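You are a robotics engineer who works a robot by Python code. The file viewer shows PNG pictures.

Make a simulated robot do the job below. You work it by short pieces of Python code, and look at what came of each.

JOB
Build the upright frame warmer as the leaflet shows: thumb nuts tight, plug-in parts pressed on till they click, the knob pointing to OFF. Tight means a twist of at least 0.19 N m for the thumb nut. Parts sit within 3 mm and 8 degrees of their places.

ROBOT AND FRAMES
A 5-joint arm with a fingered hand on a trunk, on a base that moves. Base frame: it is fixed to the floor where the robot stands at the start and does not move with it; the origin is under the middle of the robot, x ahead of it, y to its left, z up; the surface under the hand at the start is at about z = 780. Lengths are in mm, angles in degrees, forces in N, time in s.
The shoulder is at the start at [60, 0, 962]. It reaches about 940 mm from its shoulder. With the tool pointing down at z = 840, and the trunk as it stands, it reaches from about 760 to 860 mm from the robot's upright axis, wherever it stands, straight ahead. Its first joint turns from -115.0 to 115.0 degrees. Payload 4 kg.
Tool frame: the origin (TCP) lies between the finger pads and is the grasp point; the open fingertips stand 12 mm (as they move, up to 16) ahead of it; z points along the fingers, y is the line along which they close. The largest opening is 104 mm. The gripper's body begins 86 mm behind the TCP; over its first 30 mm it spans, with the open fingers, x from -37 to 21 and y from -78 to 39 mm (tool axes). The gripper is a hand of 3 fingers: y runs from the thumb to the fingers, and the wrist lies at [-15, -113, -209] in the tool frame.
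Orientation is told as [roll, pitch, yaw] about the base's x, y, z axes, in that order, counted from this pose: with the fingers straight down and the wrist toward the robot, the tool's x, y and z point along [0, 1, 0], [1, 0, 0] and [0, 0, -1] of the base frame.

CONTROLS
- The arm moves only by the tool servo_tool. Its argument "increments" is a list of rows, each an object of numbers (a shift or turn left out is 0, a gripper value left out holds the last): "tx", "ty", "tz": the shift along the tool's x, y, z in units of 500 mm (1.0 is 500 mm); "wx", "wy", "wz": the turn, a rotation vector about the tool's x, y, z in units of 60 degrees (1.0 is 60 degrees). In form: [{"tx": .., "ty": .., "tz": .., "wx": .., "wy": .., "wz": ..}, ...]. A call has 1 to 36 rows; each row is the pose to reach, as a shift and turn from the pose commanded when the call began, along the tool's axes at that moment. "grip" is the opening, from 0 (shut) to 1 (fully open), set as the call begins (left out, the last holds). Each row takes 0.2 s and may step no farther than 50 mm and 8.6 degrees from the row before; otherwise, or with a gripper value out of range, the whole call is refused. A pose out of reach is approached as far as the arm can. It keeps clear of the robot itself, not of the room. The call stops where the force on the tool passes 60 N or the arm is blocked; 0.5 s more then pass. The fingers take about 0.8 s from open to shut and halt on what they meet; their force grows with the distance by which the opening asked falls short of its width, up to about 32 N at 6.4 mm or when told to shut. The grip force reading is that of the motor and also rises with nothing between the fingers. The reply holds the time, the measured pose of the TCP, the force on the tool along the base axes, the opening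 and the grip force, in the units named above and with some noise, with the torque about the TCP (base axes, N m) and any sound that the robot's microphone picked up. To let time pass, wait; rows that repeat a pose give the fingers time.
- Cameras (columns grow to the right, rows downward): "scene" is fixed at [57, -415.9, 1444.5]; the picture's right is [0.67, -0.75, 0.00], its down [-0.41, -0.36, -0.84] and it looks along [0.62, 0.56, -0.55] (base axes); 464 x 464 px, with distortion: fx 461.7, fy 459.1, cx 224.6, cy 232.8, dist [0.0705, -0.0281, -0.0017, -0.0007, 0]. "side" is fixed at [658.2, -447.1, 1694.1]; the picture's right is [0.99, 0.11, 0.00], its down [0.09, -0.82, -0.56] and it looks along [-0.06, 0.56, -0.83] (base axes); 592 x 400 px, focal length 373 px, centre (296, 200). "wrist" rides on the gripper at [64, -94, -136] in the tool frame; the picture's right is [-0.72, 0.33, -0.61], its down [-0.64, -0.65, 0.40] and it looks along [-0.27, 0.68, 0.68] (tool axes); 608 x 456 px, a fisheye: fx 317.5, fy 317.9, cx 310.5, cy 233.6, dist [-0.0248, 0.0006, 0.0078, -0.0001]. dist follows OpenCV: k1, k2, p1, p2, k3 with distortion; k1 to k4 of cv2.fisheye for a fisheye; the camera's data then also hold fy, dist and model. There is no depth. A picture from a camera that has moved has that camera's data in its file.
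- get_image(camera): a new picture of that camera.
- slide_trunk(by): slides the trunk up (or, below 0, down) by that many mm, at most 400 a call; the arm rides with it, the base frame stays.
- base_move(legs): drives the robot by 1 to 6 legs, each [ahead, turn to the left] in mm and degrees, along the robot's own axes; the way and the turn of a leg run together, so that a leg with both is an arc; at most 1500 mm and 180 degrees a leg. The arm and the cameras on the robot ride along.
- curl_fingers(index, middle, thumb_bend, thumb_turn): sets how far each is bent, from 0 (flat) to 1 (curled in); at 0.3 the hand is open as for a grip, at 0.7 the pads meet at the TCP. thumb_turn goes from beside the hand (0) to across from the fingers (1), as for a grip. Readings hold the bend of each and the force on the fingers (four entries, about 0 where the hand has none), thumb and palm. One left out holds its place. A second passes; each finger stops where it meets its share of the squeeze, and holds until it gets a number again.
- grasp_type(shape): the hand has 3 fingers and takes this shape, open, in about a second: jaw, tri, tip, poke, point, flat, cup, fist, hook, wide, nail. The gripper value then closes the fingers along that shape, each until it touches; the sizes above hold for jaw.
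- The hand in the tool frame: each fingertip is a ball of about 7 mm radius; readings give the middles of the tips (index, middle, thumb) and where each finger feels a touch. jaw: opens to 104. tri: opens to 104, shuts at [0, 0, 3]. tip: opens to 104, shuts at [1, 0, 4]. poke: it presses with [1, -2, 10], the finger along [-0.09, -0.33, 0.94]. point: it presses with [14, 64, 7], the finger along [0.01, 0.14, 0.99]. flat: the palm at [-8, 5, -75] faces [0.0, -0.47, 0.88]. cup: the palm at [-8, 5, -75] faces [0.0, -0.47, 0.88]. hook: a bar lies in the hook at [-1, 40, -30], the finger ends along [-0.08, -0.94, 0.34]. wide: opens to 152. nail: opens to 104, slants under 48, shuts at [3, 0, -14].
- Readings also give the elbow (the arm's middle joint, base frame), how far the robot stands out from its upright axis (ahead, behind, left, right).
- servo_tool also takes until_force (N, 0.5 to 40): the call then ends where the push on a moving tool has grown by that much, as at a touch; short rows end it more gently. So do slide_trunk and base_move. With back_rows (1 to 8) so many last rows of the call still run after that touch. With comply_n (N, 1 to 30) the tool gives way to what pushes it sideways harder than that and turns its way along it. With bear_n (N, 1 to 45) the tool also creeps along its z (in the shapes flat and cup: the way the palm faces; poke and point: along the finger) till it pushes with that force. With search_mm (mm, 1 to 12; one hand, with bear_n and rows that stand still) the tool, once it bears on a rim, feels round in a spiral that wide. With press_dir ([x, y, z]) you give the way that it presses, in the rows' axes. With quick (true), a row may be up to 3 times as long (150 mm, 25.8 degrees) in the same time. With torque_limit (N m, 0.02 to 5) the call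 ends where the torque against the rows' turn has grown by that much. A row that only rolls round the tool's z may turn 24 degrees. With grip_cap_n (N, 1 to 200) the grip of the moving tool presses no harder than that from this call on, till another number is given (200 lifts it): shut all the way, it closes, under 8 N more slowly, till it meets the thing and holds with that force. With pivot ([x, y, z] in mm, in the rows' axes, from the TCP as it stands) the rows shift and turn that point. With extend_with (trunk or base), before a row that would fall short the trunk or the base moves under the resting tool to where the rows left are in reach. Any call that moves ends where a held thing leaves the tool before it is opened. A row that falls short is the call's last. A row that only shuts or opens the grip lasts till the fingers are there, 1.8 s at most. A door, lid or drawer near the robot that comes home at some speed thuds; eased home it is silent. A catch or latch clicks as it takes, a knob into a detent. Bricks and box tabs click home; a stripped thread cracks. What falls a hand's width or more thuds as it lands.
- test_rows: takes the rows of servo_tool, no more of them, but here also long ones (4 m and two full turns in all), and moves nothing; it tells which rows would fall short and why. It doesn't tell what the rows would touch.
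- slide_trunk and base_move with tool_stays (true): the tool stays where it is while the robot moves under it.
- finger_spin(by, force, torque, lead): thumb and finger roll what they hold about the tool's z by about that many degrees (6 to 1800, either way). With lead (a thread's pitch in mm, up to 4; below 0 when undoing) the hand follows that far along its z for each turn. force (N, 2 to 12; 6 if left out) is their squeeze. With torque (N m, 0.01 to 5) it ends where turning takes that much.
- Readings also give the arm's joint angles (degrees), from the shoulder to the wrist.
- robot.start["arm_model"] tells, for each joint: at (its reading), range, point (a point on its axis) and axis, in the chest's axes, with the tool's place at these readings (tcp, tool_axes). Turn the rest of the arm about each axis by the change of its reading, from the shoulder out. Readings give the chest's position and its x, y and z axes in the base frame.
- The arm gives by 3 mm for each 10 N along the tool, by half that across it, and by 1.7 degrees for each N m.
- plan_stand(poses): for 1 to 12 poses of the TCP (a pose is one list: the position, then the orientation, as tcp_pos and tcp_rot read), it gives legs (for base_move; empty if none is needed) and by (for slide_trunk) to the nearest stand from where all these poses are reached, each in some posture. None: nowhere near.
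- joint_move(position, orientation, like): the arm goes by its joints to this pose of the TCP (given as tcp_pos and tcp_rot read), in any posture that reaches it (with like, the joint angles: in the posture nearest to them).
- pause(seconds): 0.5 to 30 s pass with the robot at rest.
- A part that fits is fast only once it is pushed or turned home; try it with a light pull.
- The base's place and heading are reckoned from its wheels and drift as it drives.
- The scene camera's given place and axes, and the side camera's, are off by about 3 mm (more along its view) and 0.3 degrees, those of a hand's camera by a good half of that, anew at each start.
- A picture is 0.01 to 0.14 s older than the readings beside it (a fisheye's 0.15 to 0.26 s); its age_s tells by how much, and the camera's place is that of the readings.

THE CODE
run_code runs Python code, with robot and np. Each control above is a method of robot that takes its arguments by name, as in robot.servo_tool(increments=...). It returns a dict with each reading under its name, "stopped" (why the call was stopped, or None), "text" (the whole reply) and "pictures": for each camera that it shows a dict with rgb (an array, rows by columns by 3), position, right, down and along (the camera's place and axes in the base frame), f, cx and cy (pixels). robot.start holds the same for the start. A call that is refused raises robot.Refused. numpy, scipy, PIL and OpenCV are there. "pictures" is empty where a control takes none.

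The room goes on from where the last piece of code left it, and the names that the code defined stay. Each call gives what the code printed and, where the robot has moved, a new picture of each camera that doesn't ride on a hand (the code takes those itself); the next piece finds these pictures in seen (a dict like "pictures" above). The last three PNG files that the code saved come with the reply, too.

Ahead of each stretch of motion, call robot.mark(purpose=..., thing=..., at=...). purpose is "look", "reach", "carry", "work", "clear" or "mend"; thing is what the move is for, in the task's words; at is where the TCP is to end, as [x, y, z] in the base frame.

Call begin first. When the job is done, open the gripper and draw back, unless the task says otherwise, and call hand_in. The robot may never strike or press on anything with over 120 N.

Request:
begin()

```text
The code runs in /workdir/runs/start0.
time: 0.0
tcp_pos: [562.6, 369.3, 1019.9]
tcp_rot: [0.3, 0.0, 34.7]
contact_force: [-0.2, 0.6, 0.0]
ft_torque: [-0.01, -0.01, 0.02]
gripper_width: 103.8
grip_force: 0.0
shape: jaw
bend: [0.3, 0.3, 0.3, 0.97]
finger forces: [0.0, 0.1, 0.1, 0.0, 0.0, 0.1]
fingertips: [[6.4, 57.8, 3.2], [-11.2, 59.2, 3.5], [0.4, -59.3, 2.8]]
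joint angles: [-35.0, 20.7, 0.0, 81.3, 0.0, 40.9, 0.5]
elbow: [188.1, 87.0, 1264.6]
trunk travel left (down, up): [-475.0, 515.0]
robot x, y, heading: [5.9, 1.1, -0.1]
stands out: [636.0, 286.0, 419.0, 326.0]
chest position: [0.1, 0.5, 962.1]
chest axes: [[1.0, 0.0, 0.0], [0.0, 1.0, -0.0002], [0.0, 0.0002, 1.0]]
at 0 s; pictures: scene, side
```

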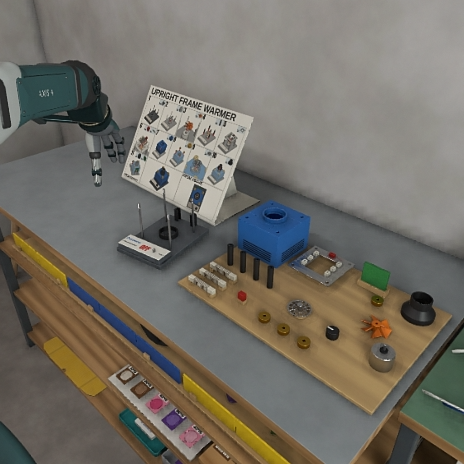

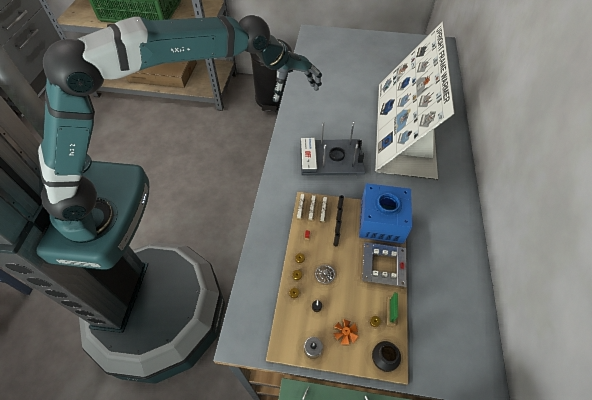

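```python
import numpy as np, cv2, os, json
from PIL import Image
print(robot.start.keys())
print(robot.start['arm_model'])
print(robot.start['text'])
w=robot.get_image(camera='wrist')
print(w.keys()); print(w['text'])
p=w['pictures']['wrist']
print({k:v for k,v in p.items() if k!='rgb'})
Image.fromarray(p['rgb']).resize((1216,912),Image.LANCZOS).save('w0.png')
s=robot.start['pictures']['scene']; print({k:v for k,v in s.items() if k!='rgb'})
Image.fromarray(s['rgb'][70:240,105:275]).resize((1190,1190),Image.LANCZOS).save('s0.png')
s=robot.start['pictures']['side']; print({k:v for k,v in s.items() if k!='rgb'})
Image.fromarray(s['rgb'][100:400,250:450]).resize((1000,1500),Image.LANCZOS).save('d0.png')
```

```text
dict_keys(['stopped', 'text', 'time', 'tcp_pos', 'tcp_rot', 'contact_force', 'ft_torque', 'gripper_width', 'grip_force', 'shape', 'bend', 'finger forces', 'fingertips', 'joint angles', 'elbow', 'trunk travel left (down, up)', 'robot x, y, heading', 'stands out', 'chest position', 'chest axes', 'pictures', 'arm_model'])
{'at': [-34.97, 20.75, 0.0, 81.31, 0.0, 40.94, 0.48], 'range': [[-112.0, 112.0], [-18.0, 155.0], [0.0, 0.0], [2.0, 147.0], [0.0, 0.0], [-115.0, 115.0], [-172.0, 172.0]], 'point': [[60.0, -0.1, -99.9], [60.0, -0.2, 0.1], [89.5, 20.5, 95.3], [187.1, 88.7, 304.2], [284.5, 156.8, 317.1], [477.7, 292.0, 266.7], [512.3, 316.1, 210.8]], 'axis': [[0.0, 0.0002, -1.0], [-0.5731, 0.8195, 0.0001], [0.0, 0.0, 0.0], [-0.5731, 0.8195, 0.0001], [0.0, 0.0, 0.0], [-0.5731, 0.8195, 0.0001], [0.4932, 0.3451, -0.7985]], 'slides': [False, False, False, False, False, False, False], 'tcp': [562.0, 369.7, 57.6], 'tool_axes': [[-0.5676, 0.8233, 0.0052], [0.8233, 0.5676, 0.0002], [-0.0028, 0.0043, -1.0]]}
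time: 0.0
tcp_pos: [562.6, 369.3, 1019.9]
tcp_rot: [0.3, 0.0, 34.7]
contact_force: [-0.2, 0.6, 0.0]
ft_torque: [-0.01, -0.01, 0.02]
gripper_width: 103.8
grip_force: 0.0
shape: jaw
bend: [0.3, 0.3, 0.3, 0.97]
finger forces: [0.0, 0.1, 0.1, 0.0, 0.0, 0.1]
fingertips: [[6.4, 57.8, 3.2], [-11.2, 59.2, 3.5], [0.4, -59.3, 2.8]]
joint angles: [-35.0, 20.7, 0.0, 81.3, 0.0, 40.9, 0.5]
elbow: [188.1, 87.0, 1264.6]
trunk travel left (down, up): [-475.0, 515.0]
robot x, y, heading: [5.9, 1.1, -0.1]
stands out: [636.0, 286.0, 419.0, 326.0]
chest position: [0.1, 0.5, 962.1]
chest axes: [[1.0, 0.0, 0.0], [0.0, 1.0, -0.0002], [0.0, 0.0002, 1.0]]
dict_keys(['stopped', 'text', 'taken', 'pictures'])
taken
{'position': array([ 447.8,  368.9, 1156.4]), 'right': array([ 0.6784, -0.4098,  0.6098]), 'down': array([-0.1756, -0.8964, -0.4071]), 'along': array([ 0.7134,  0.1691, -0.68  ]), 'f': 317.5, 'cx': 310.5, 'cy': 233.6, 'fy': 317.9, 'dist': array([-0.0248,  0.0006,  0.0078, -0.0001]), 'model': 'fisheye', 'age_s': 0.19}
{'position': array([  57. , -415.9, 1444.5]), 'right': array([ 0.6664, -0.7456,  0.    ]), 'down': array([-0.4079, -0.3646, -0.8371]), 'along': array([ 0.6241,  0.5579, -0.5471]), 'f': 461.7, 'cx': 224.6, 'cy': 232.8, 'fy': 459.1, 'dist': array([ 0.0705, -0.0281, -0.0017, -0.0007,  0.    ]), 'model': 'radial', 'age_s': 0.051}
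{'position': array([ 658.2, -447.1, 1694.1]), 'right': array([0.9935, 0.1142, 0.    ]), 'down': array([ 0.0943, -0.82  , -0.5646]), 'along': array([-0.0645,  0.5609, -0.8254]), 'f': 373.1, 'cx': 296.0, 'cy': 200.0, 'age_s': 0.06}
at 0 s; pictures: w0.png, s0.png, d0.png
```

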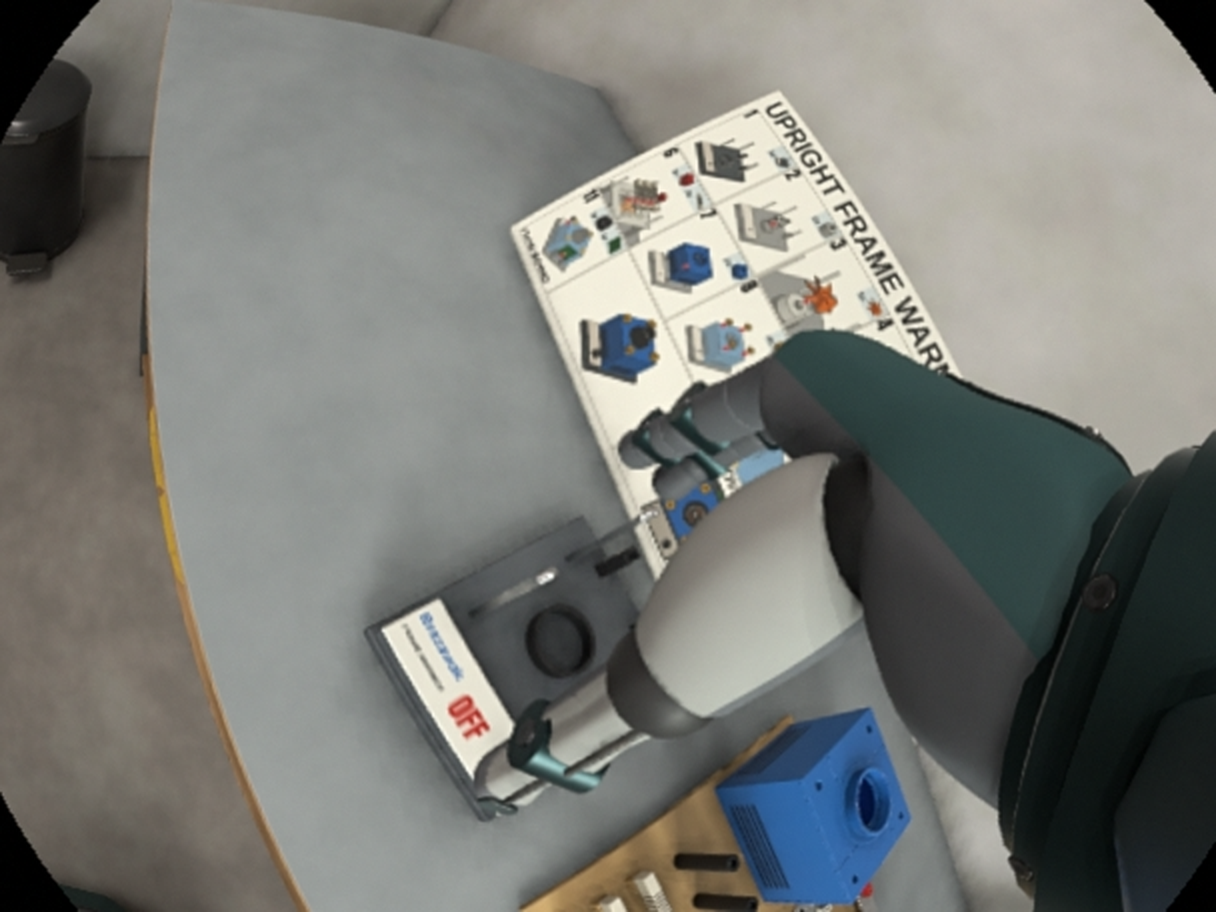

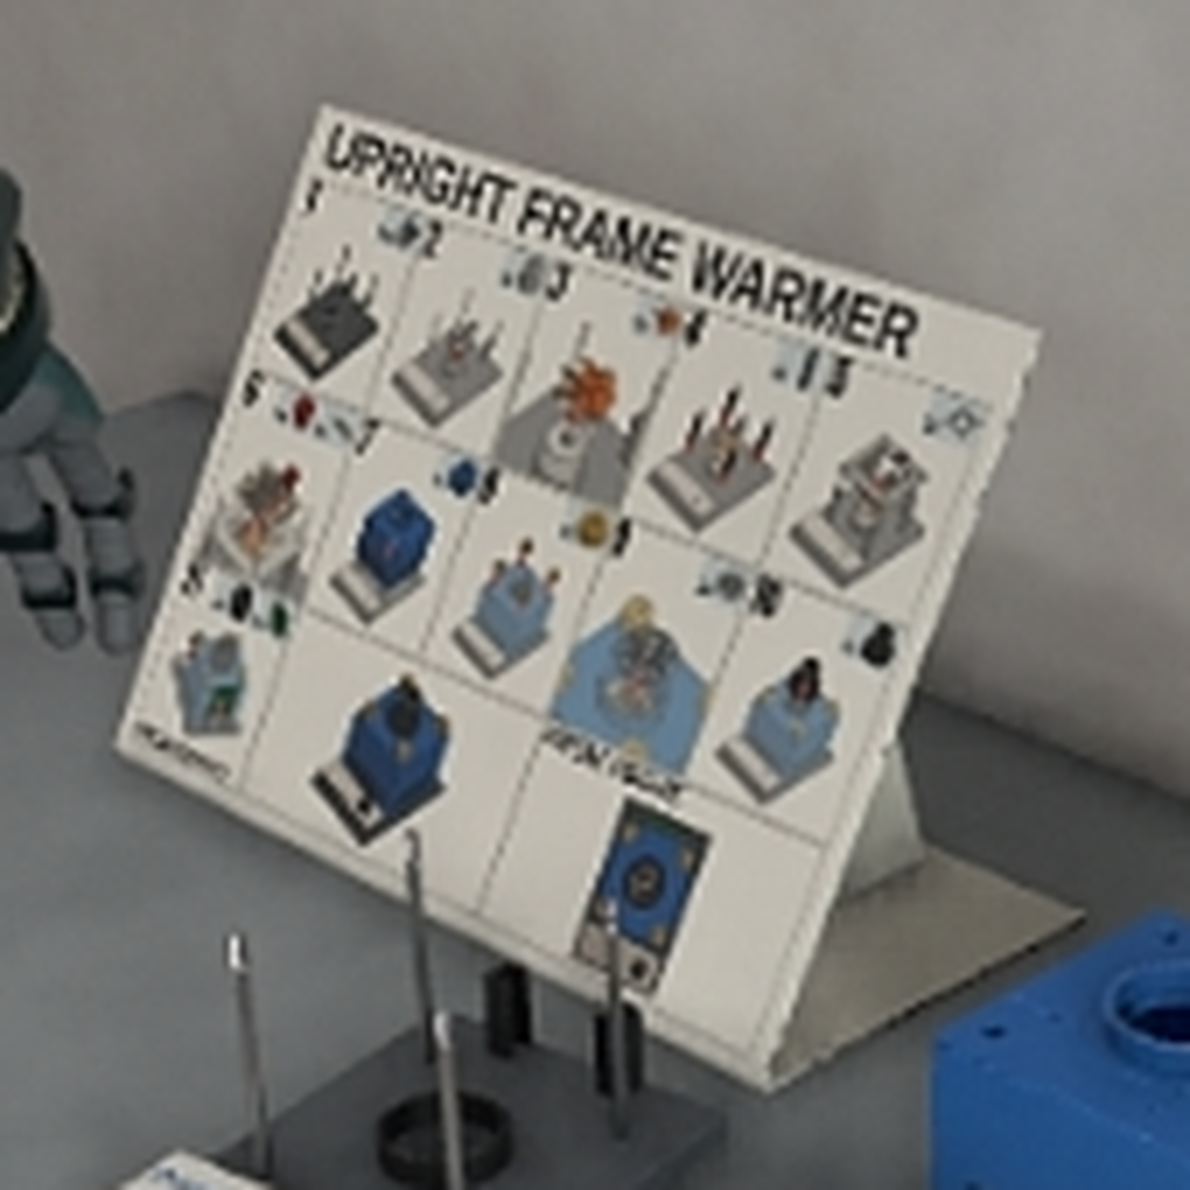

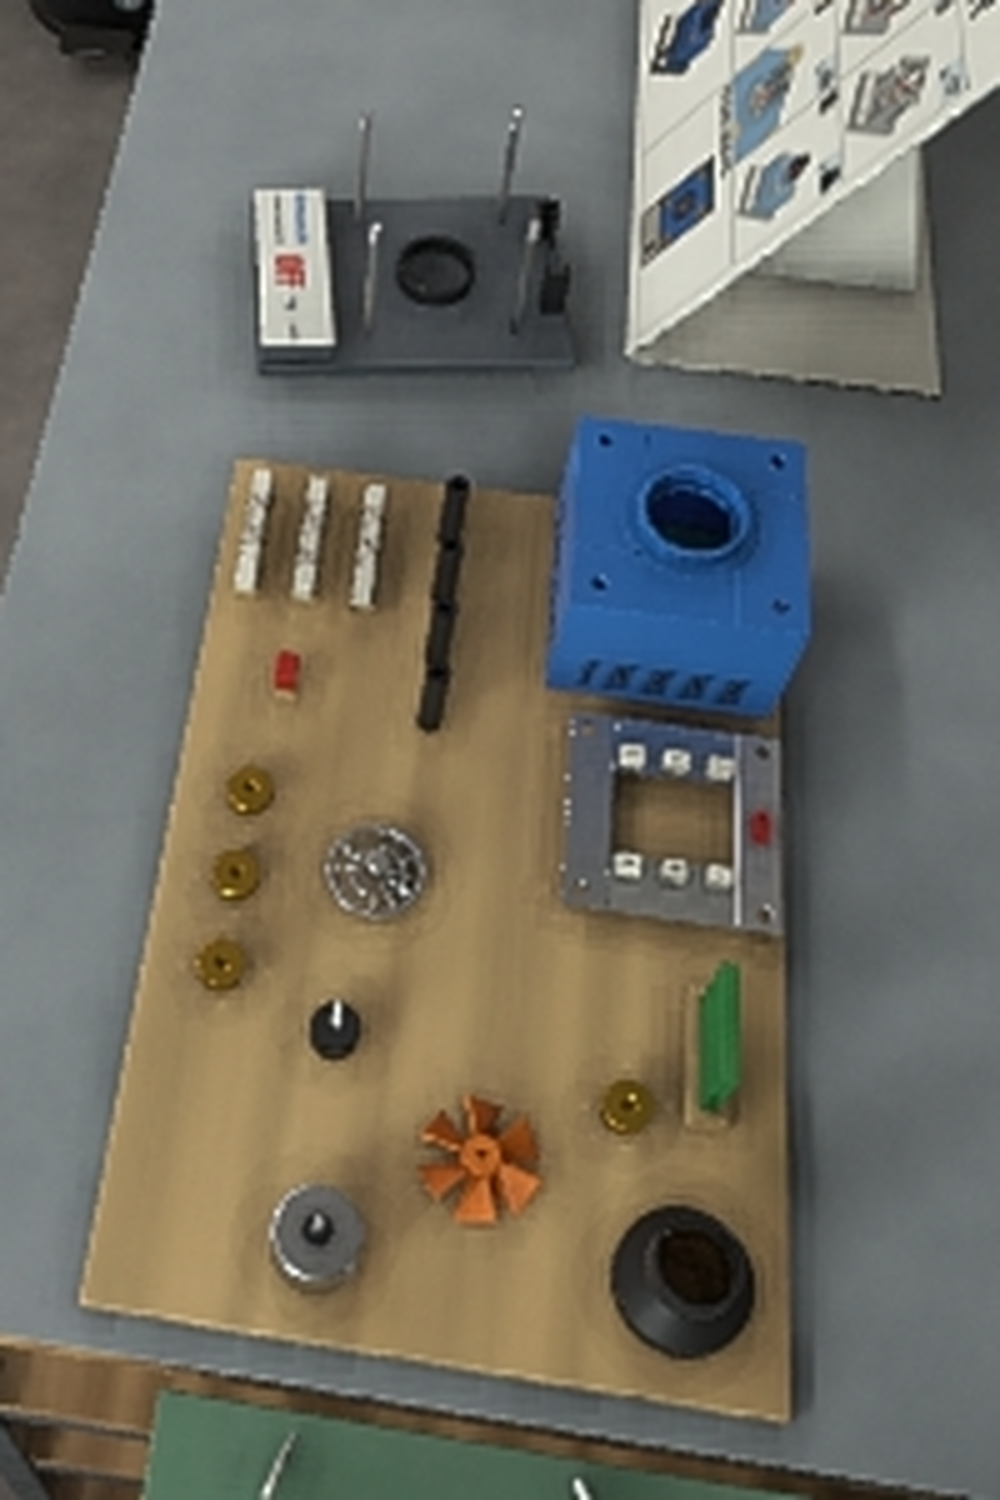

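```python
import time
from scipy.spatial.transform import Rotation as Rot
from scipy.optimize import least_squares
def camR(c): return np.array([c['right'],c['down'],c['along']],float)
def proj(c,P):
    P=np.asarray(P,float); sh=P.shape[:-1]; Q=(P.reshape(-1,3)-np.asarray(c['position']))@camR(c).T
    m=c.get('model'); fx=c['f']; fy=c.get('fy',fx)
    if m=='fisheye':
        r=np.hypot(Q[:,0],Q[:,1]); th=np.arctan2(r,Q[:,2]); k=c['dist']
        td=th*(1+k[0]*th**2+k[1]*th**4+k[2]*th**6+k[3]*th**8); s=td/np.maximum(r,1e-9)
        x=Q[:,0]*s; y=Q[:,1]*s
    else:
        x=Q[:,0]/Q[:,2]; y=Q[:,1]/Q[:,2]
        if m=='radial':
            k1,k2,p1,p2,k3=c['dist']; r2=x*x+y*y; d=1+k1*r2+k2*r2**2+k3*r2**3
            x,y=x*d+2*p1*x*y+p2*(r2+2*x*x), y*d+p1*(r2+2*y*y)+2*p2*x*y
    return np.stack([fx*x+c['cx'],fy*y+c['cy']],-1).reshape(sh+(2,))
def ray(c,uv):
    fx=c['f']; fy=c.get('fy',fx); m=c.get('model')
    x=(uv[0]-c['cx'])/fx; y=(uv[1]-c['cy'])/fy
    if m=='fisheye':
        td=np.hypot(x,y); th=td; k=c['dist']
        for _ in range(20): th=td/(1+k[0]*th**2+k[1]*th**4+k[2]*th**6+k[3]*th**8)
        d=np.array([x/max(td,1e-9)*np.sin(th),y/max(td,1e-9)*np.sin(th),np.cos(th)])
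    else:
        if m=='radial':
            k1,k2,p1,p2,k3=c['dist']; x0,y0=x,y
            for _ in range(20):
                r2=x*x+y*y; dd=1+k1*r2+k2*r2**2+k3*r2**3
                x,y=(x0-2*p1*x*y-p2*(r2+2*x*x))/dd,(y0-p1*(r2+2*y*y)-2*p2*x*y)/dd
        d=np.array([x,y,1.])
    d=camR(c).T@d; return d/np.linalg.norm(d)
def onz(c,uv,z):
    d=ray(c,uv); p=np.asarray(c['position'],float); return p+d*(z-p[2])/d[2]
def tri(*obs):
    A=np.zeros((3,3)); b=np.zeros(3)
    for c,uv in obs:
        d=ray(c,uv); M=np.eye(3)-np.outer(d,d); A+=M; b+=M@np.asarray(c['position'],float)
    P=np.linalg.solve(A,b)
    return P,[np.round(proj(c,P)-np.array(uv),1) for c,uv in obs]
def shot(cam,n=6):
    ps=[robot.get_image(camera=cam)['pictures'][cam] for _ in range(n)]
    c=dict(ps[-1]); c['rgb']=np.mean([p['rgb'].astype(np.float32) for p in ps],0)
    for k in ('position','right','down','along'): c[k]=np.mean([p[k] for p in ps],0)
    return c
def u8(a): return np.clip(a,0,255).astype(np.uint8)
def crop(c,x0,y0,x1,y1,s,name=None,grid=10,gain=1.0,gamma=1.0,pts=None):
    W=int((x1-x0)*s);H=int((y1-y0)*s)
    mx,my=np.meshgrid(x0+np.arange(W)/s,y0+np.arange(H)/s)
    im=cv2.remap(np.asarray(c['rgb'],np.float32),mx.astype(np.float32),my.astype(np.float32),cv2.INTER_CUBIC)
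    im=u8(255*(np.clip(im*gain,0,255)/255)**gamma).copy()
    if grid:
        for x in range(int(np.ceil(x0/grid))*grid,int(x1),grid):
            X=int((x-x0)*s); cv2.line(im,(X,0),(X,8),(255,255,0),1); cv2.putText(im,str(x),(X-12,20),0,0.4,(255,255,0),1)
        for y in range(int(np.ceil(y0/grid))*grid,int(y1),grid):
            Y=int((y-y0)*s); cv2.line(im,(0,Y),(8,Y),(255,255,0),1); cv2.putText(im,str(y),(10,Y+4),0,0.4,(255,255,0),1)
    if pts is not None:
        for uv in proj(c,np.asarray(pts,float).reshape(-1,3)):
            cv2.circle(im,(int(round((uv[0]-x0)*s)),int(round((uv[1]-y0)*s))),1,(255,0,255),-1)
    if name: Image.fromarray(im).save(name)
    return im
def rect(c,O,U,V,w,h,s):
    a,b=np.meshgrid(np.arange(int(w*s))/s,np.arange(int(h*s))/s)
    P=np.asarray(O,float)+a[...,None]*np.asarray(U,float)+b[...,None]*np.asarray(V,float)
    uv=proj(c,P).astype(np.float32)
    return cv2.remap(np.asarray(c['rgb'],np.float32),uv[...,0],uv[...,1],cv2.INTER_CUBIC)
t=time.time()
SC=shot('scene',16); SD=shot('side',16); W0=shot('wrist',16)
print(time.time()-t)
crop(SC,100,170,280,320,7,'a.png'); crop(SC,260,190,460,400,6,'b.png'); crop(W0,240,30,490,300,5,'c.png')
```

```text
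21.97504425048828
at 0 s; pictures: a.png, b.png, c.png
```

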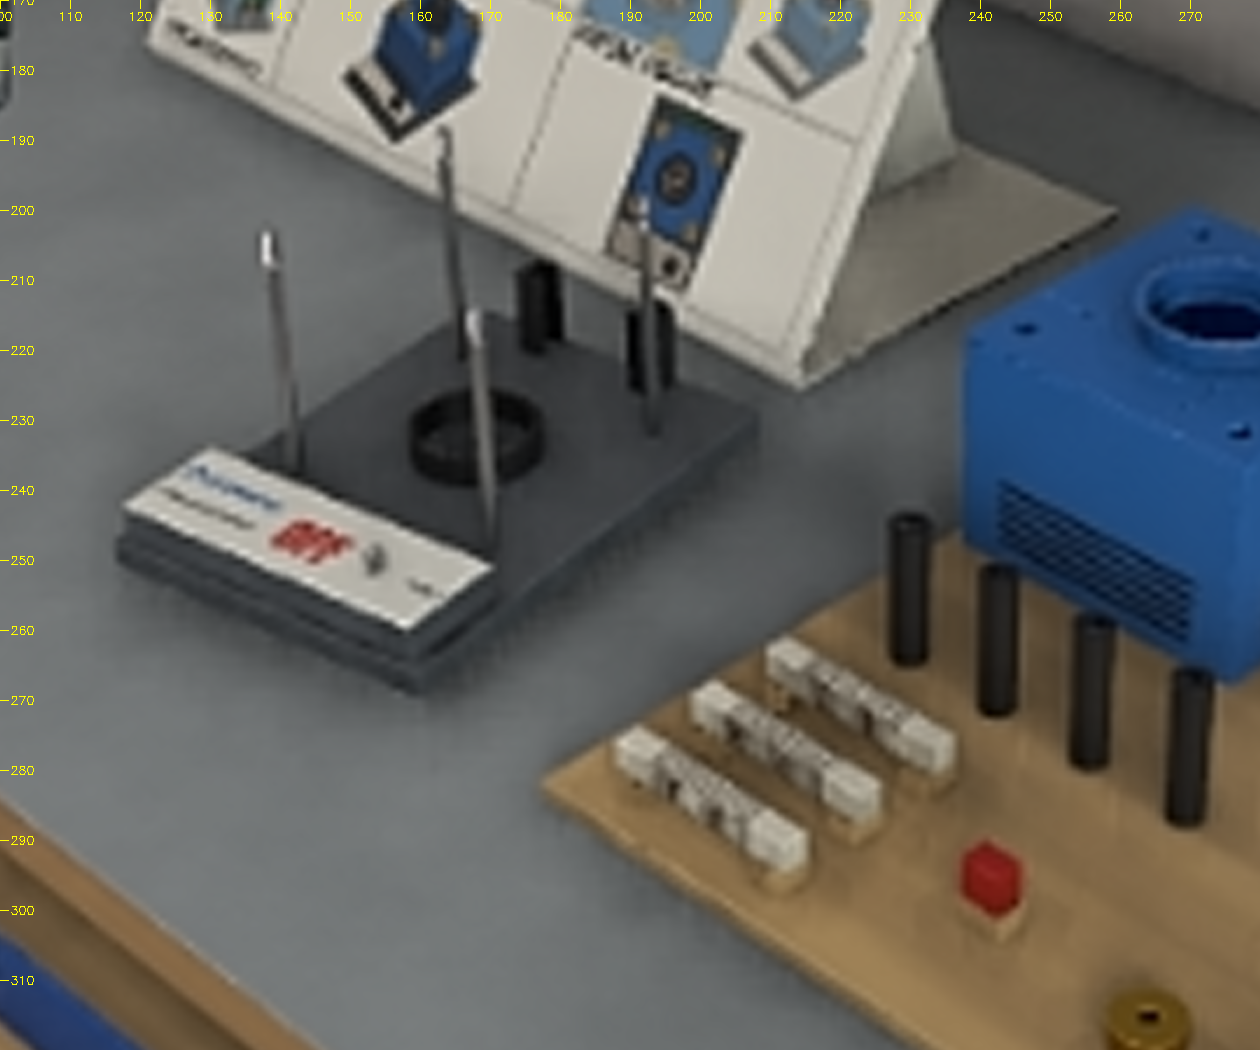

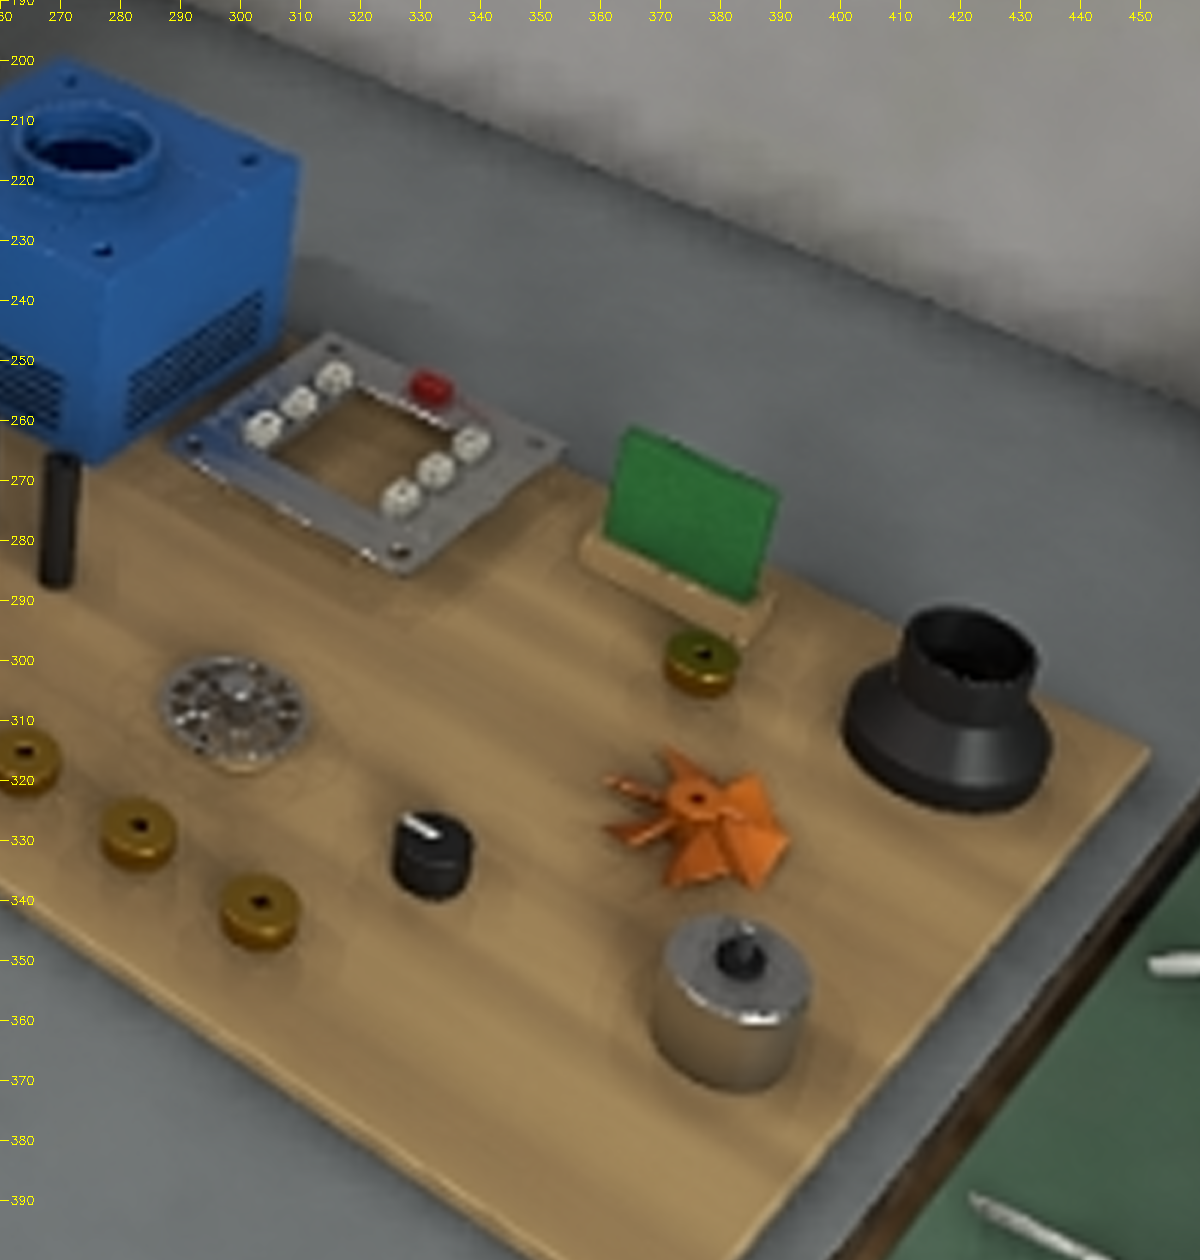

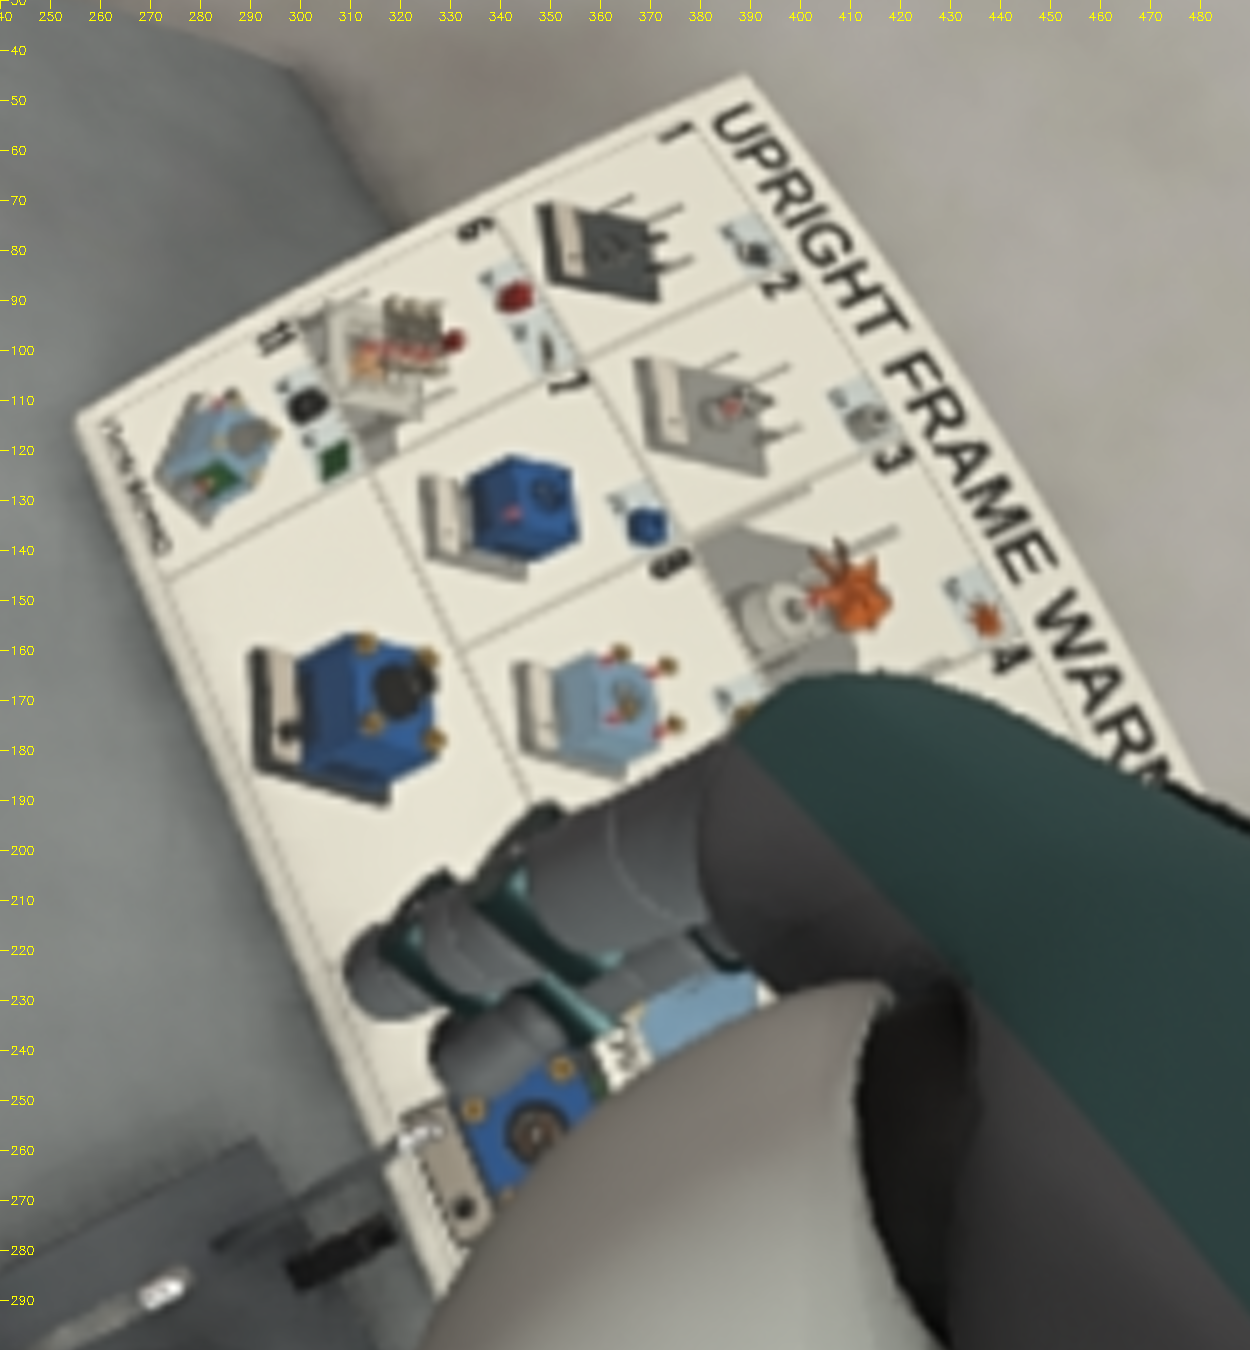

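```python
crop(SD,290,110,400,190,11,'a.png'); crop(SD,285,180,420,295,9,'b.png'); crop(SD,280,275,420,390,9,'c.png')
```

```text
at 0 s; pictures: a.png, b.png, c.png
```

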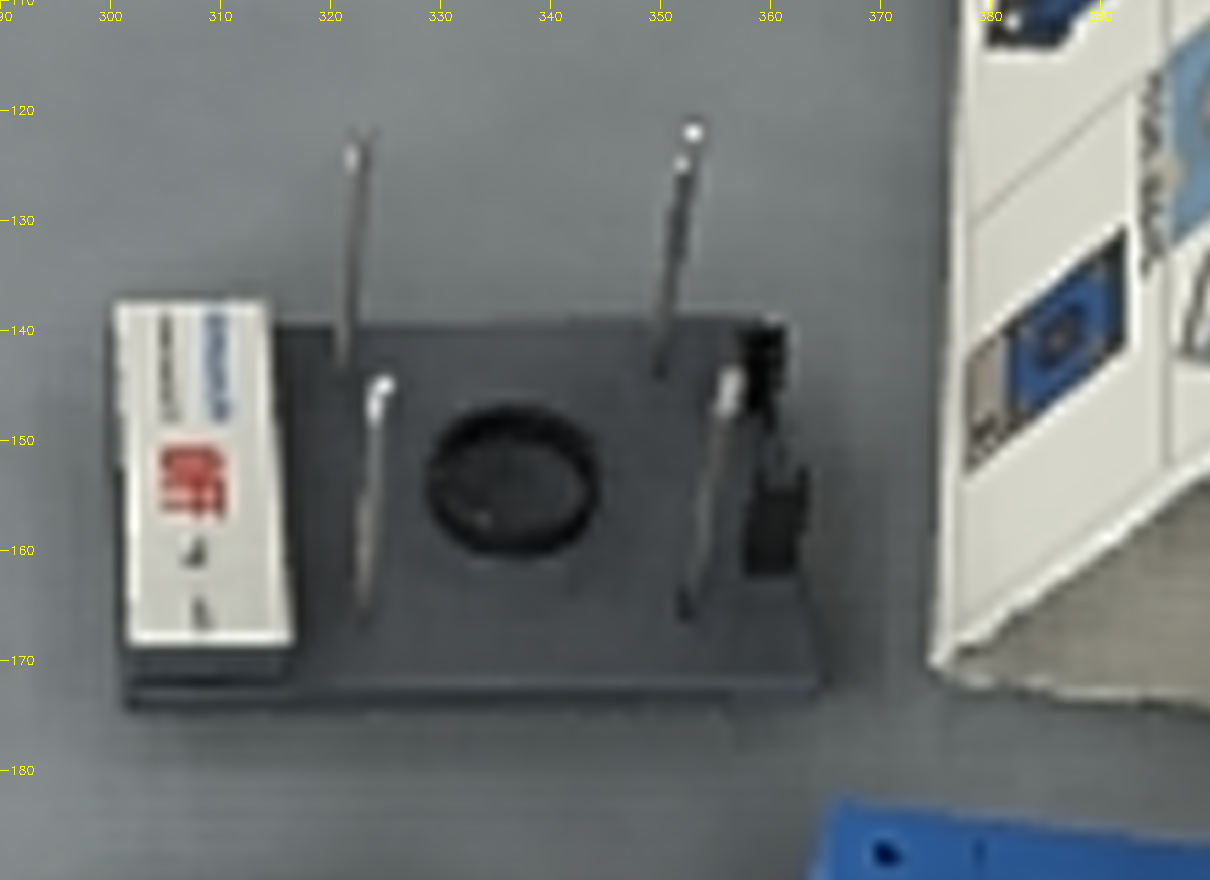

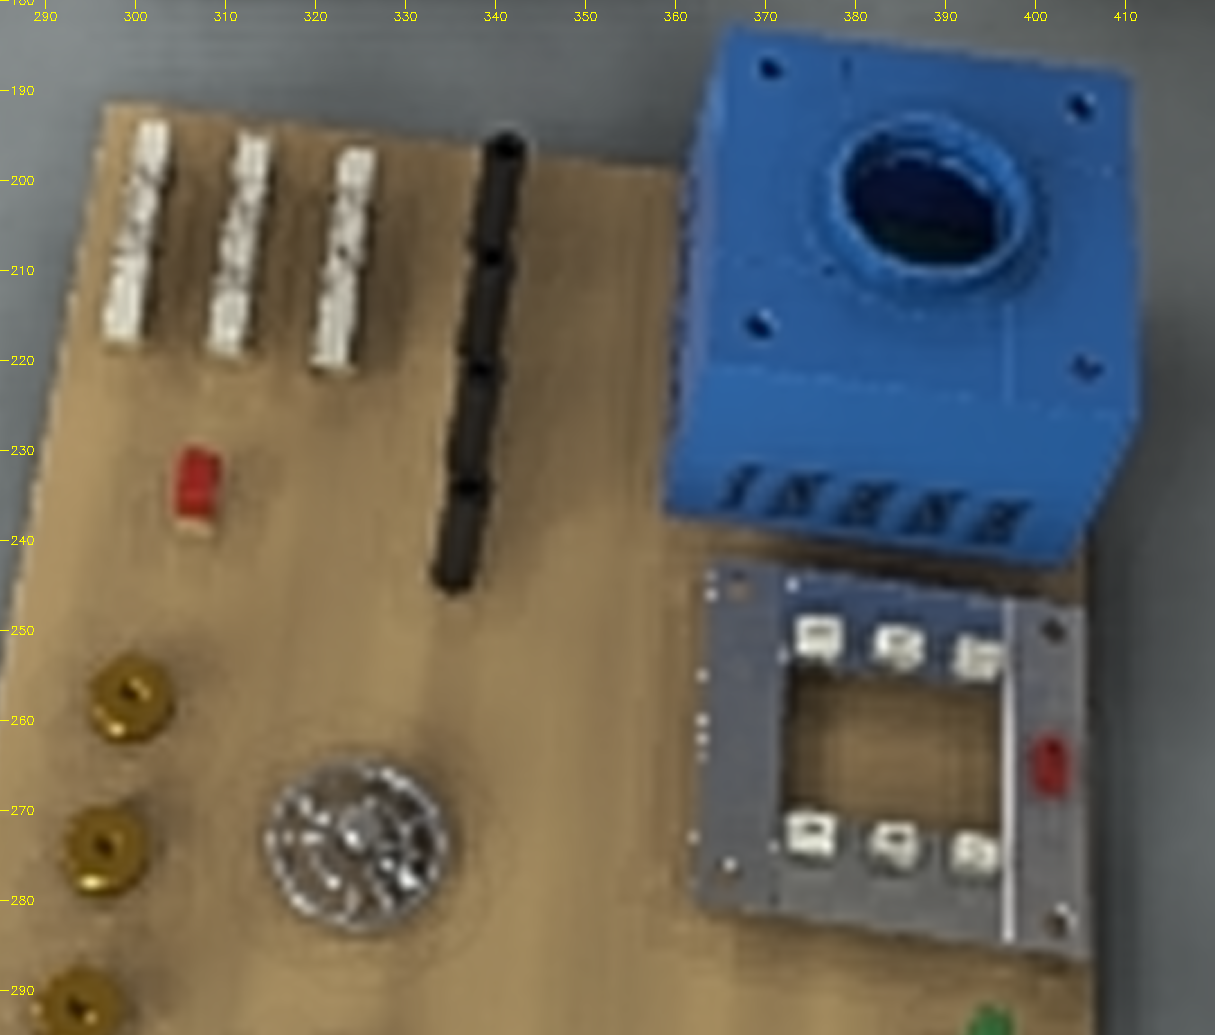

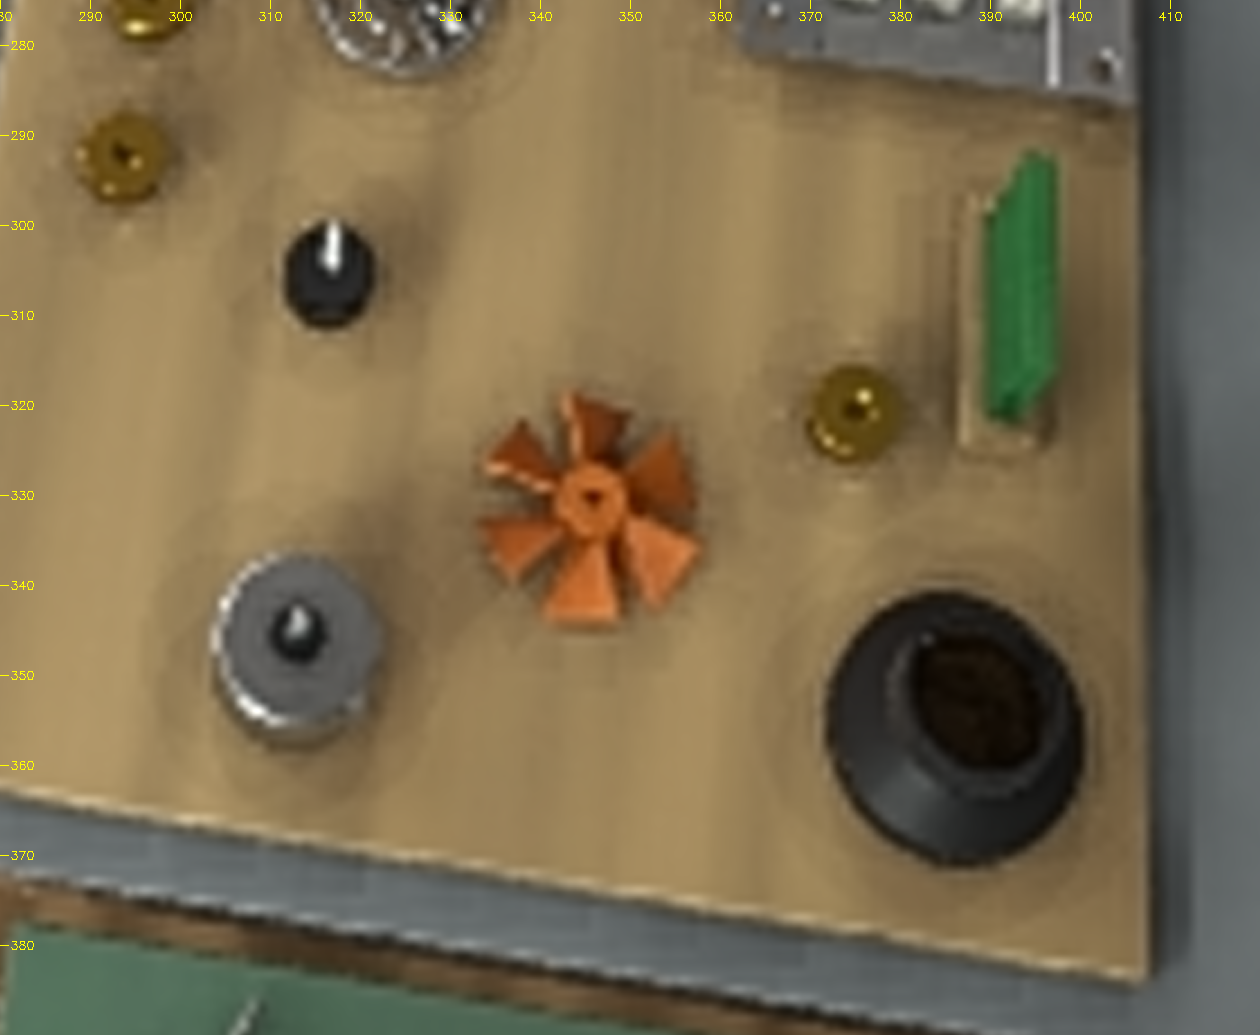

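```python
A=lambda x,y:(100+x/7,170+y/7)      # scene crop a
B=lambda x,y:(260+x/6,190+y/6)      # scene crop b
a_=lambda x,y:(290+x/11,110+y/11)
b_=lambda x,y:(285+x/9,180+y/9)
c_=lambda x,y:(280+x/9,275+y/9)
F={
'rodFL_top':(A(267,232),a_(360,135)),
'rodBL_top':(A(444,130),a_(694,128)),
'rodFR_top':(A(474,312),a_(384,382)),
'rodBR_top':(A(643,203),a_(733,372)),
'rodFL_bot':(A(298,472),a_(343,365)),
'rodBL_bot':(A(465,357),a_(659,372)),
'rodFR_bot':(A(494,555),a_(363,620)),
'rodBR_bot':(A(653,432),a_(686,612)),
'panel_FL':(A(122,506),a_(113,302)),
'panel_BL':(A(211,446),a_(267,301)),
'panel_BR':(A(494,568),a_(293,642)),
'panel_FR':(A(408,630),a_(128,645)),
'base_BR':(A(760,412),a_(822,683)),
'ring':(A(477,428),a_(513,475)),
'shaft':(A(374,550),a_(194,545)),
'leaf_BR':(A(800,388),a_(930,662)),
'board_FL':(A(541,785),b_(105,102)),
'board_BR':(B(1150,750),c_(1147,975)),
'sp1':(A(910,519),b_(507,148)),
'sp2':(A(999,570),b_(493,255)),
'sp3':(A(1095,620),b_(481,369)),
'sp4':(A(1193,675),b_(469,487)),
'h_FL':(A(1025,329),b_(770,68)),
'h_BL':(B(71,81),b_(1080,106)),
'h_BR':(B(249,160),b_(1087,367)),
'h_FR':(B(102,250),b_(760,325)),
'h_ring':(B(85,141),b_(926,192)),
'p_FL':(B(194,443),b_(738,585)),
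'p_BL':(B(335,348),b_(1053,630)),
'p_BR':(B(535,443),b_(1059,920)),
'p_FR':(B(399,552),b_(730,866)),
'p_red':(B(431,382),b_(1052,762)),
's1L':(B(264,422),b_(820,633)),
's3L':(B(336,372),b_(980,655)),
's1R':(B(401,492),b_(813,830)),
's3R':(B(471,437),b_(976,850)),
'nut1':(B(25,751),b_(131,693)),
'nut2':(B(140,825),b_(104,846)),
'nut3':(B(261,902),c_(122,153)),
'nut4':(B(703,655),c_(856,410)),
'fan':(B(697,798),c_(592,497)),
'motor_tip':(B(745,928),c_(298,617)),
'motor_top':(B(738,968),c_(297,640)),
'knob':(B(435,836),c_(331,268)),
'grille_knob':(B(238,682),b_(360,822)),
'nozzle':(B(970,645),c_(978,703)),
'pcbL':(B(630,427),c_(1040,152)),
'pcbR':(B(780,493),c_(1040,378)),
'fuse':(A(991,860),b_(198,472)),
'e1L':(A(640,740),b_(153,132)),
'e1R':(A(780,835),b_(124,322)),
'e3L':(A(791,650),b_(356,160)),
'e3R':(A(930,742),b_(333,347)),
}
PT={}
for k,(u,v) in F.items():
    P,e=tri((SC,u),(SD,v)); PT[k]=P; print(k,P.round(1),e)
```

```text
rodFL_top [643.7 388.2 894.5] [array([-0.2, -0.1]), array([0. , 0.1])]
rodBL_top [735.  400.1 895. ] [array([-0.3, -0.3]), array([0. , 0.3])]
rodFR_top [656.8 298.5 892.7] [array([-0.3, -0.3]), array([0. , 0.3])]
rodBR_top [748.1 311.7 892.4] [array([-0.5, -0.5]), array([0.1, 0.6])]
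rodFL_bot [644.7 391.2 795.4] [array([-1., -1.]), array([0.1, 1. ])]
rodBL_bot [737.1 401.6 795.9] [array([-0.3, -0.3]), array([0. , 0.4])]
rodFR_bot [657.2 299.1 793.4] [array([-0.4, -0.4]), array([0. , 0.4])]
rodBR_bot [747.7 310.9 795.6] [array([-0.3, -0.3]), array([0. , 0.3])]
panel_FL [575.3 396.7 811.3] [array([-0.4, -0.3]), array([0. , 0.3])]
panel_BL [620.  403.8 810.7] [array([-0.1, -0.1]), array([0. , 0.1])]
panel_BR [638.5 277.1 807.9] [array([-0.4, -0.4]), array([0. , 0.4])]
panel_FR [593.2 268.9 810.6] [array([-0.3, -0.3]), array([0. , 0.3])]
base_BR [786.5 292.6 793.1] [array([-0.1, -0.1]), array([0. , 0.1])]
ring [695.8 348.1 806. ] [array([-0.2, -0.2]), array([0. , 0.2])]
shaft [608.1 300.9 819.2] [array([-0., -0.]), array([-0.,  0.])]
leaf_BR [818.  304.9 786.5] [array([-1., -1.]), array([0.1, 1.2])]
board_FL [585.9 199.7 786.9] [array([-0.3, -0.3]), array([0. , 0.3])]
board_BR [ 888.  -289.5  784.4] [array([-0.4, -0.2]), array([0. , 0.4])]
sp1 [715.7 156.8 843.3] [array([-0.2, -0.2]), array([0. , 0.2])]
sp2 [713.3 116.9 842.9] [array([-0.2, -0.2]), array([0. , 0.2])]
sp3 [711.7  76.1 843.6] [array([-0.1, -0.1]), array([0. , 0.1])]
sp4 [710.3  36.6 842.7] [array([-0.1, -0.1]), array([-0. ,  0.1])]
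h_FL [790.9 171.3 876.7] [array([-0.2, -0.2]), array([0. , 0.3])]
h_BL [883.  166.2 877.3] [array([-0.5, -0.4]), array([0. , 0.6])]
h_BR [880.9  76.2 875.4] [array([-0.3, -0.3]), array([0. , 0.4])]
h_FR [788.4  79.8 875.8] [array([-0.3, -0.2]), array([0. , 0.3])]
h_ring [834.5 123.4 886.6] [array([-0.4, -0.4]), array([0. , 0.5])]
p_FL [793.6  34.4 804.1] [array([-0.1, -0.1]), array([0. , 0.1])]
p_BL [886.2  30.5 802.4] [array([-0.3, -0.2]), array([0. , 0.3])]
p_BR [884.1 -59.9 801.1] [array([-0.3, -0.2]), array([0. , 0.4])]
p_FR [792.6 -55.2 801. ] [array([-0.7, -0.5]), array([0. , 0.7])]
p_red [882.3 -15.  809.1] [array([-0.2, -0.1]), array([0. , 0.2])]
s1L [816.8  18.6 809.1] [array([-0.1, -0.1]), array([0. , 0.1])]
s3L [862.9  16.1 809.7] [array([-0.3, -0.2]), array([0. , 0.3])]
s1R [814.6 -43.1 808.4] [array([-0.1, -0. ]), array([-0. ,  0.1])]
s3R [859.7 -45.4 810.2] [array([-0.3, -0.2]), array([0. , 0.3])]
nut1 [618.5 -19.6 801. ] [array([-0.2, -0.1]), array([-0. ,  0.1])]
nut2 [616.  -68.  800.9] [array([-0.2, -0.2]), array([-0. ,  0.2])]
nut3 [ 614.  -115.8  800.8] [array([-0.1, -0. ]), array([-0. ,  0.1])]
nut4 [ 815.  -163.3  799.4] [array([-0.2, -0.1]), array([0. , 0.2])]
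fan [ 746.4 -194.5  801.5] [array([-0.3, -0.2]), array([-0. ,  0.2])]
motor_tip [ 672.5 -240.3  832.6] [array([-0.2, -0.1]), array([-0. ,  0.1])]
motor_top [ 673.  -241.4  815.9] [array([0., 0.]), array([-0., -0.])]
knob [ 673.9 -141.7  802.2] [array([-0.1, -0. ]), array([-0.,  0.])]
grille_knob [687.5 -56.2 808. ] [array([-0.4, -0.3]), array([0. , 0.4])]
nozzle [ 838.2 -239.9  832.9] [array([0.5, 0.4]), array([-0. , -0.6])]
pcbL [ 854.5 -106.4  848.3] [array([-0.3, -0.2]), array([0. , 0.3])]
pcbR [ 852.2 -164.6  849. ] [array([0.3, 0.2]), array([-0. , -0.3])]
fuse [631.   50.  811.5] [array([-0.2, -0.1]), array([-0. ,  0.1])]
e1L [604.5 173.2 808.8] [array([-0.6, -0.5]), array([0. , 0.6])]
e1R [602.2 106.9 805.3] [array([0.7, 0.7]), array([-0.1, -0.7])]
e3L [670.3 169.4 809.3] [array([-0.5, -0.5]), array([0. , 0.5])]
e3R [667.8 104.6 804.5] [array([0.3, 0.3]), array([-0. , -0.4])]
at 0 s; pictures: none, as the robot has not moved
```

```python
S0=lambda x,y:(105+x/7,70+y/7)
Wc=lambda x,y:(240+x/5,30+y/5)
TL,e=tri((SC,S0(322,103)),(W0,Wc(745,73)),(SD,(443,23)));print(TL,e)
BL,e=tri((SC,S0(113,748)),(W0,Wc(73,418)));print(BL,e)
TR,e=tri((SC,S0(1043,330)),(SD,(453.5,112)));print(TR,e)
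BR=PT['leaf_BR']
U=(TR-TL); print(np.linalg.norm(U)); U/=np.linalg.norm(U); V=BL-TL; V-=U*(V@U); print(np.linalg.norm(V)); V/=np.linalg.norm(V); print(U,V)
LEAF=(TL,U,V)
Image.fromarray(u8(rect(SC,TL-5*U-5*V,U,V,390,310,3.5))).save('a.png')
Image.fromarray(u8(rect(W0,TL-5*U-5*V,U,V,390,310,3.5))).save('b.png')
for uv in [(215,362),(300,27),(258,190),(457,38),(510,398)]: print(onz(SD,uv,780).round())
for uv in [(0,207),(335,463),(143,310)]: print(onz(SC,uv,780).round())
# top-down map
top=rect(SD,[1100,700,786],[0,-1,0],[-1,0,0],1100,700,1.2)
Image.fromarray(u8(top)).save('c.png')
```

```text
[ 989.35863825  722.27794103 1041.77285203] [array([-0.2,  0.2]), array([-0. ,  1.1]), array([ 0.1, -0.9])]
[842.70119625 734.00527507 777.3125582 ] [array([-0.,  0.]), array([ 0., -0.])]
[ 969.79588645  301.3439091  1045.2081143 ] [array([-0.7, -0.8]), array([0.1, 1. ])]
421.4023748431801
302.5480329499192
[-0.04642297 -0.99888861  0.00815198] [-0.4858246   0.01544642 -0.87391983]
[ 454. -293.  780.]
[ 500. 1081.  780.]
[468. 197. 780.]
[1167. 1075.  780.]
[1109. -292.  780.]
[491. 824. 780.]
[ 458. -276.  780.]
[481. 191. 780.]
at 0 s; pictures: a.png, b.png, c.png
```

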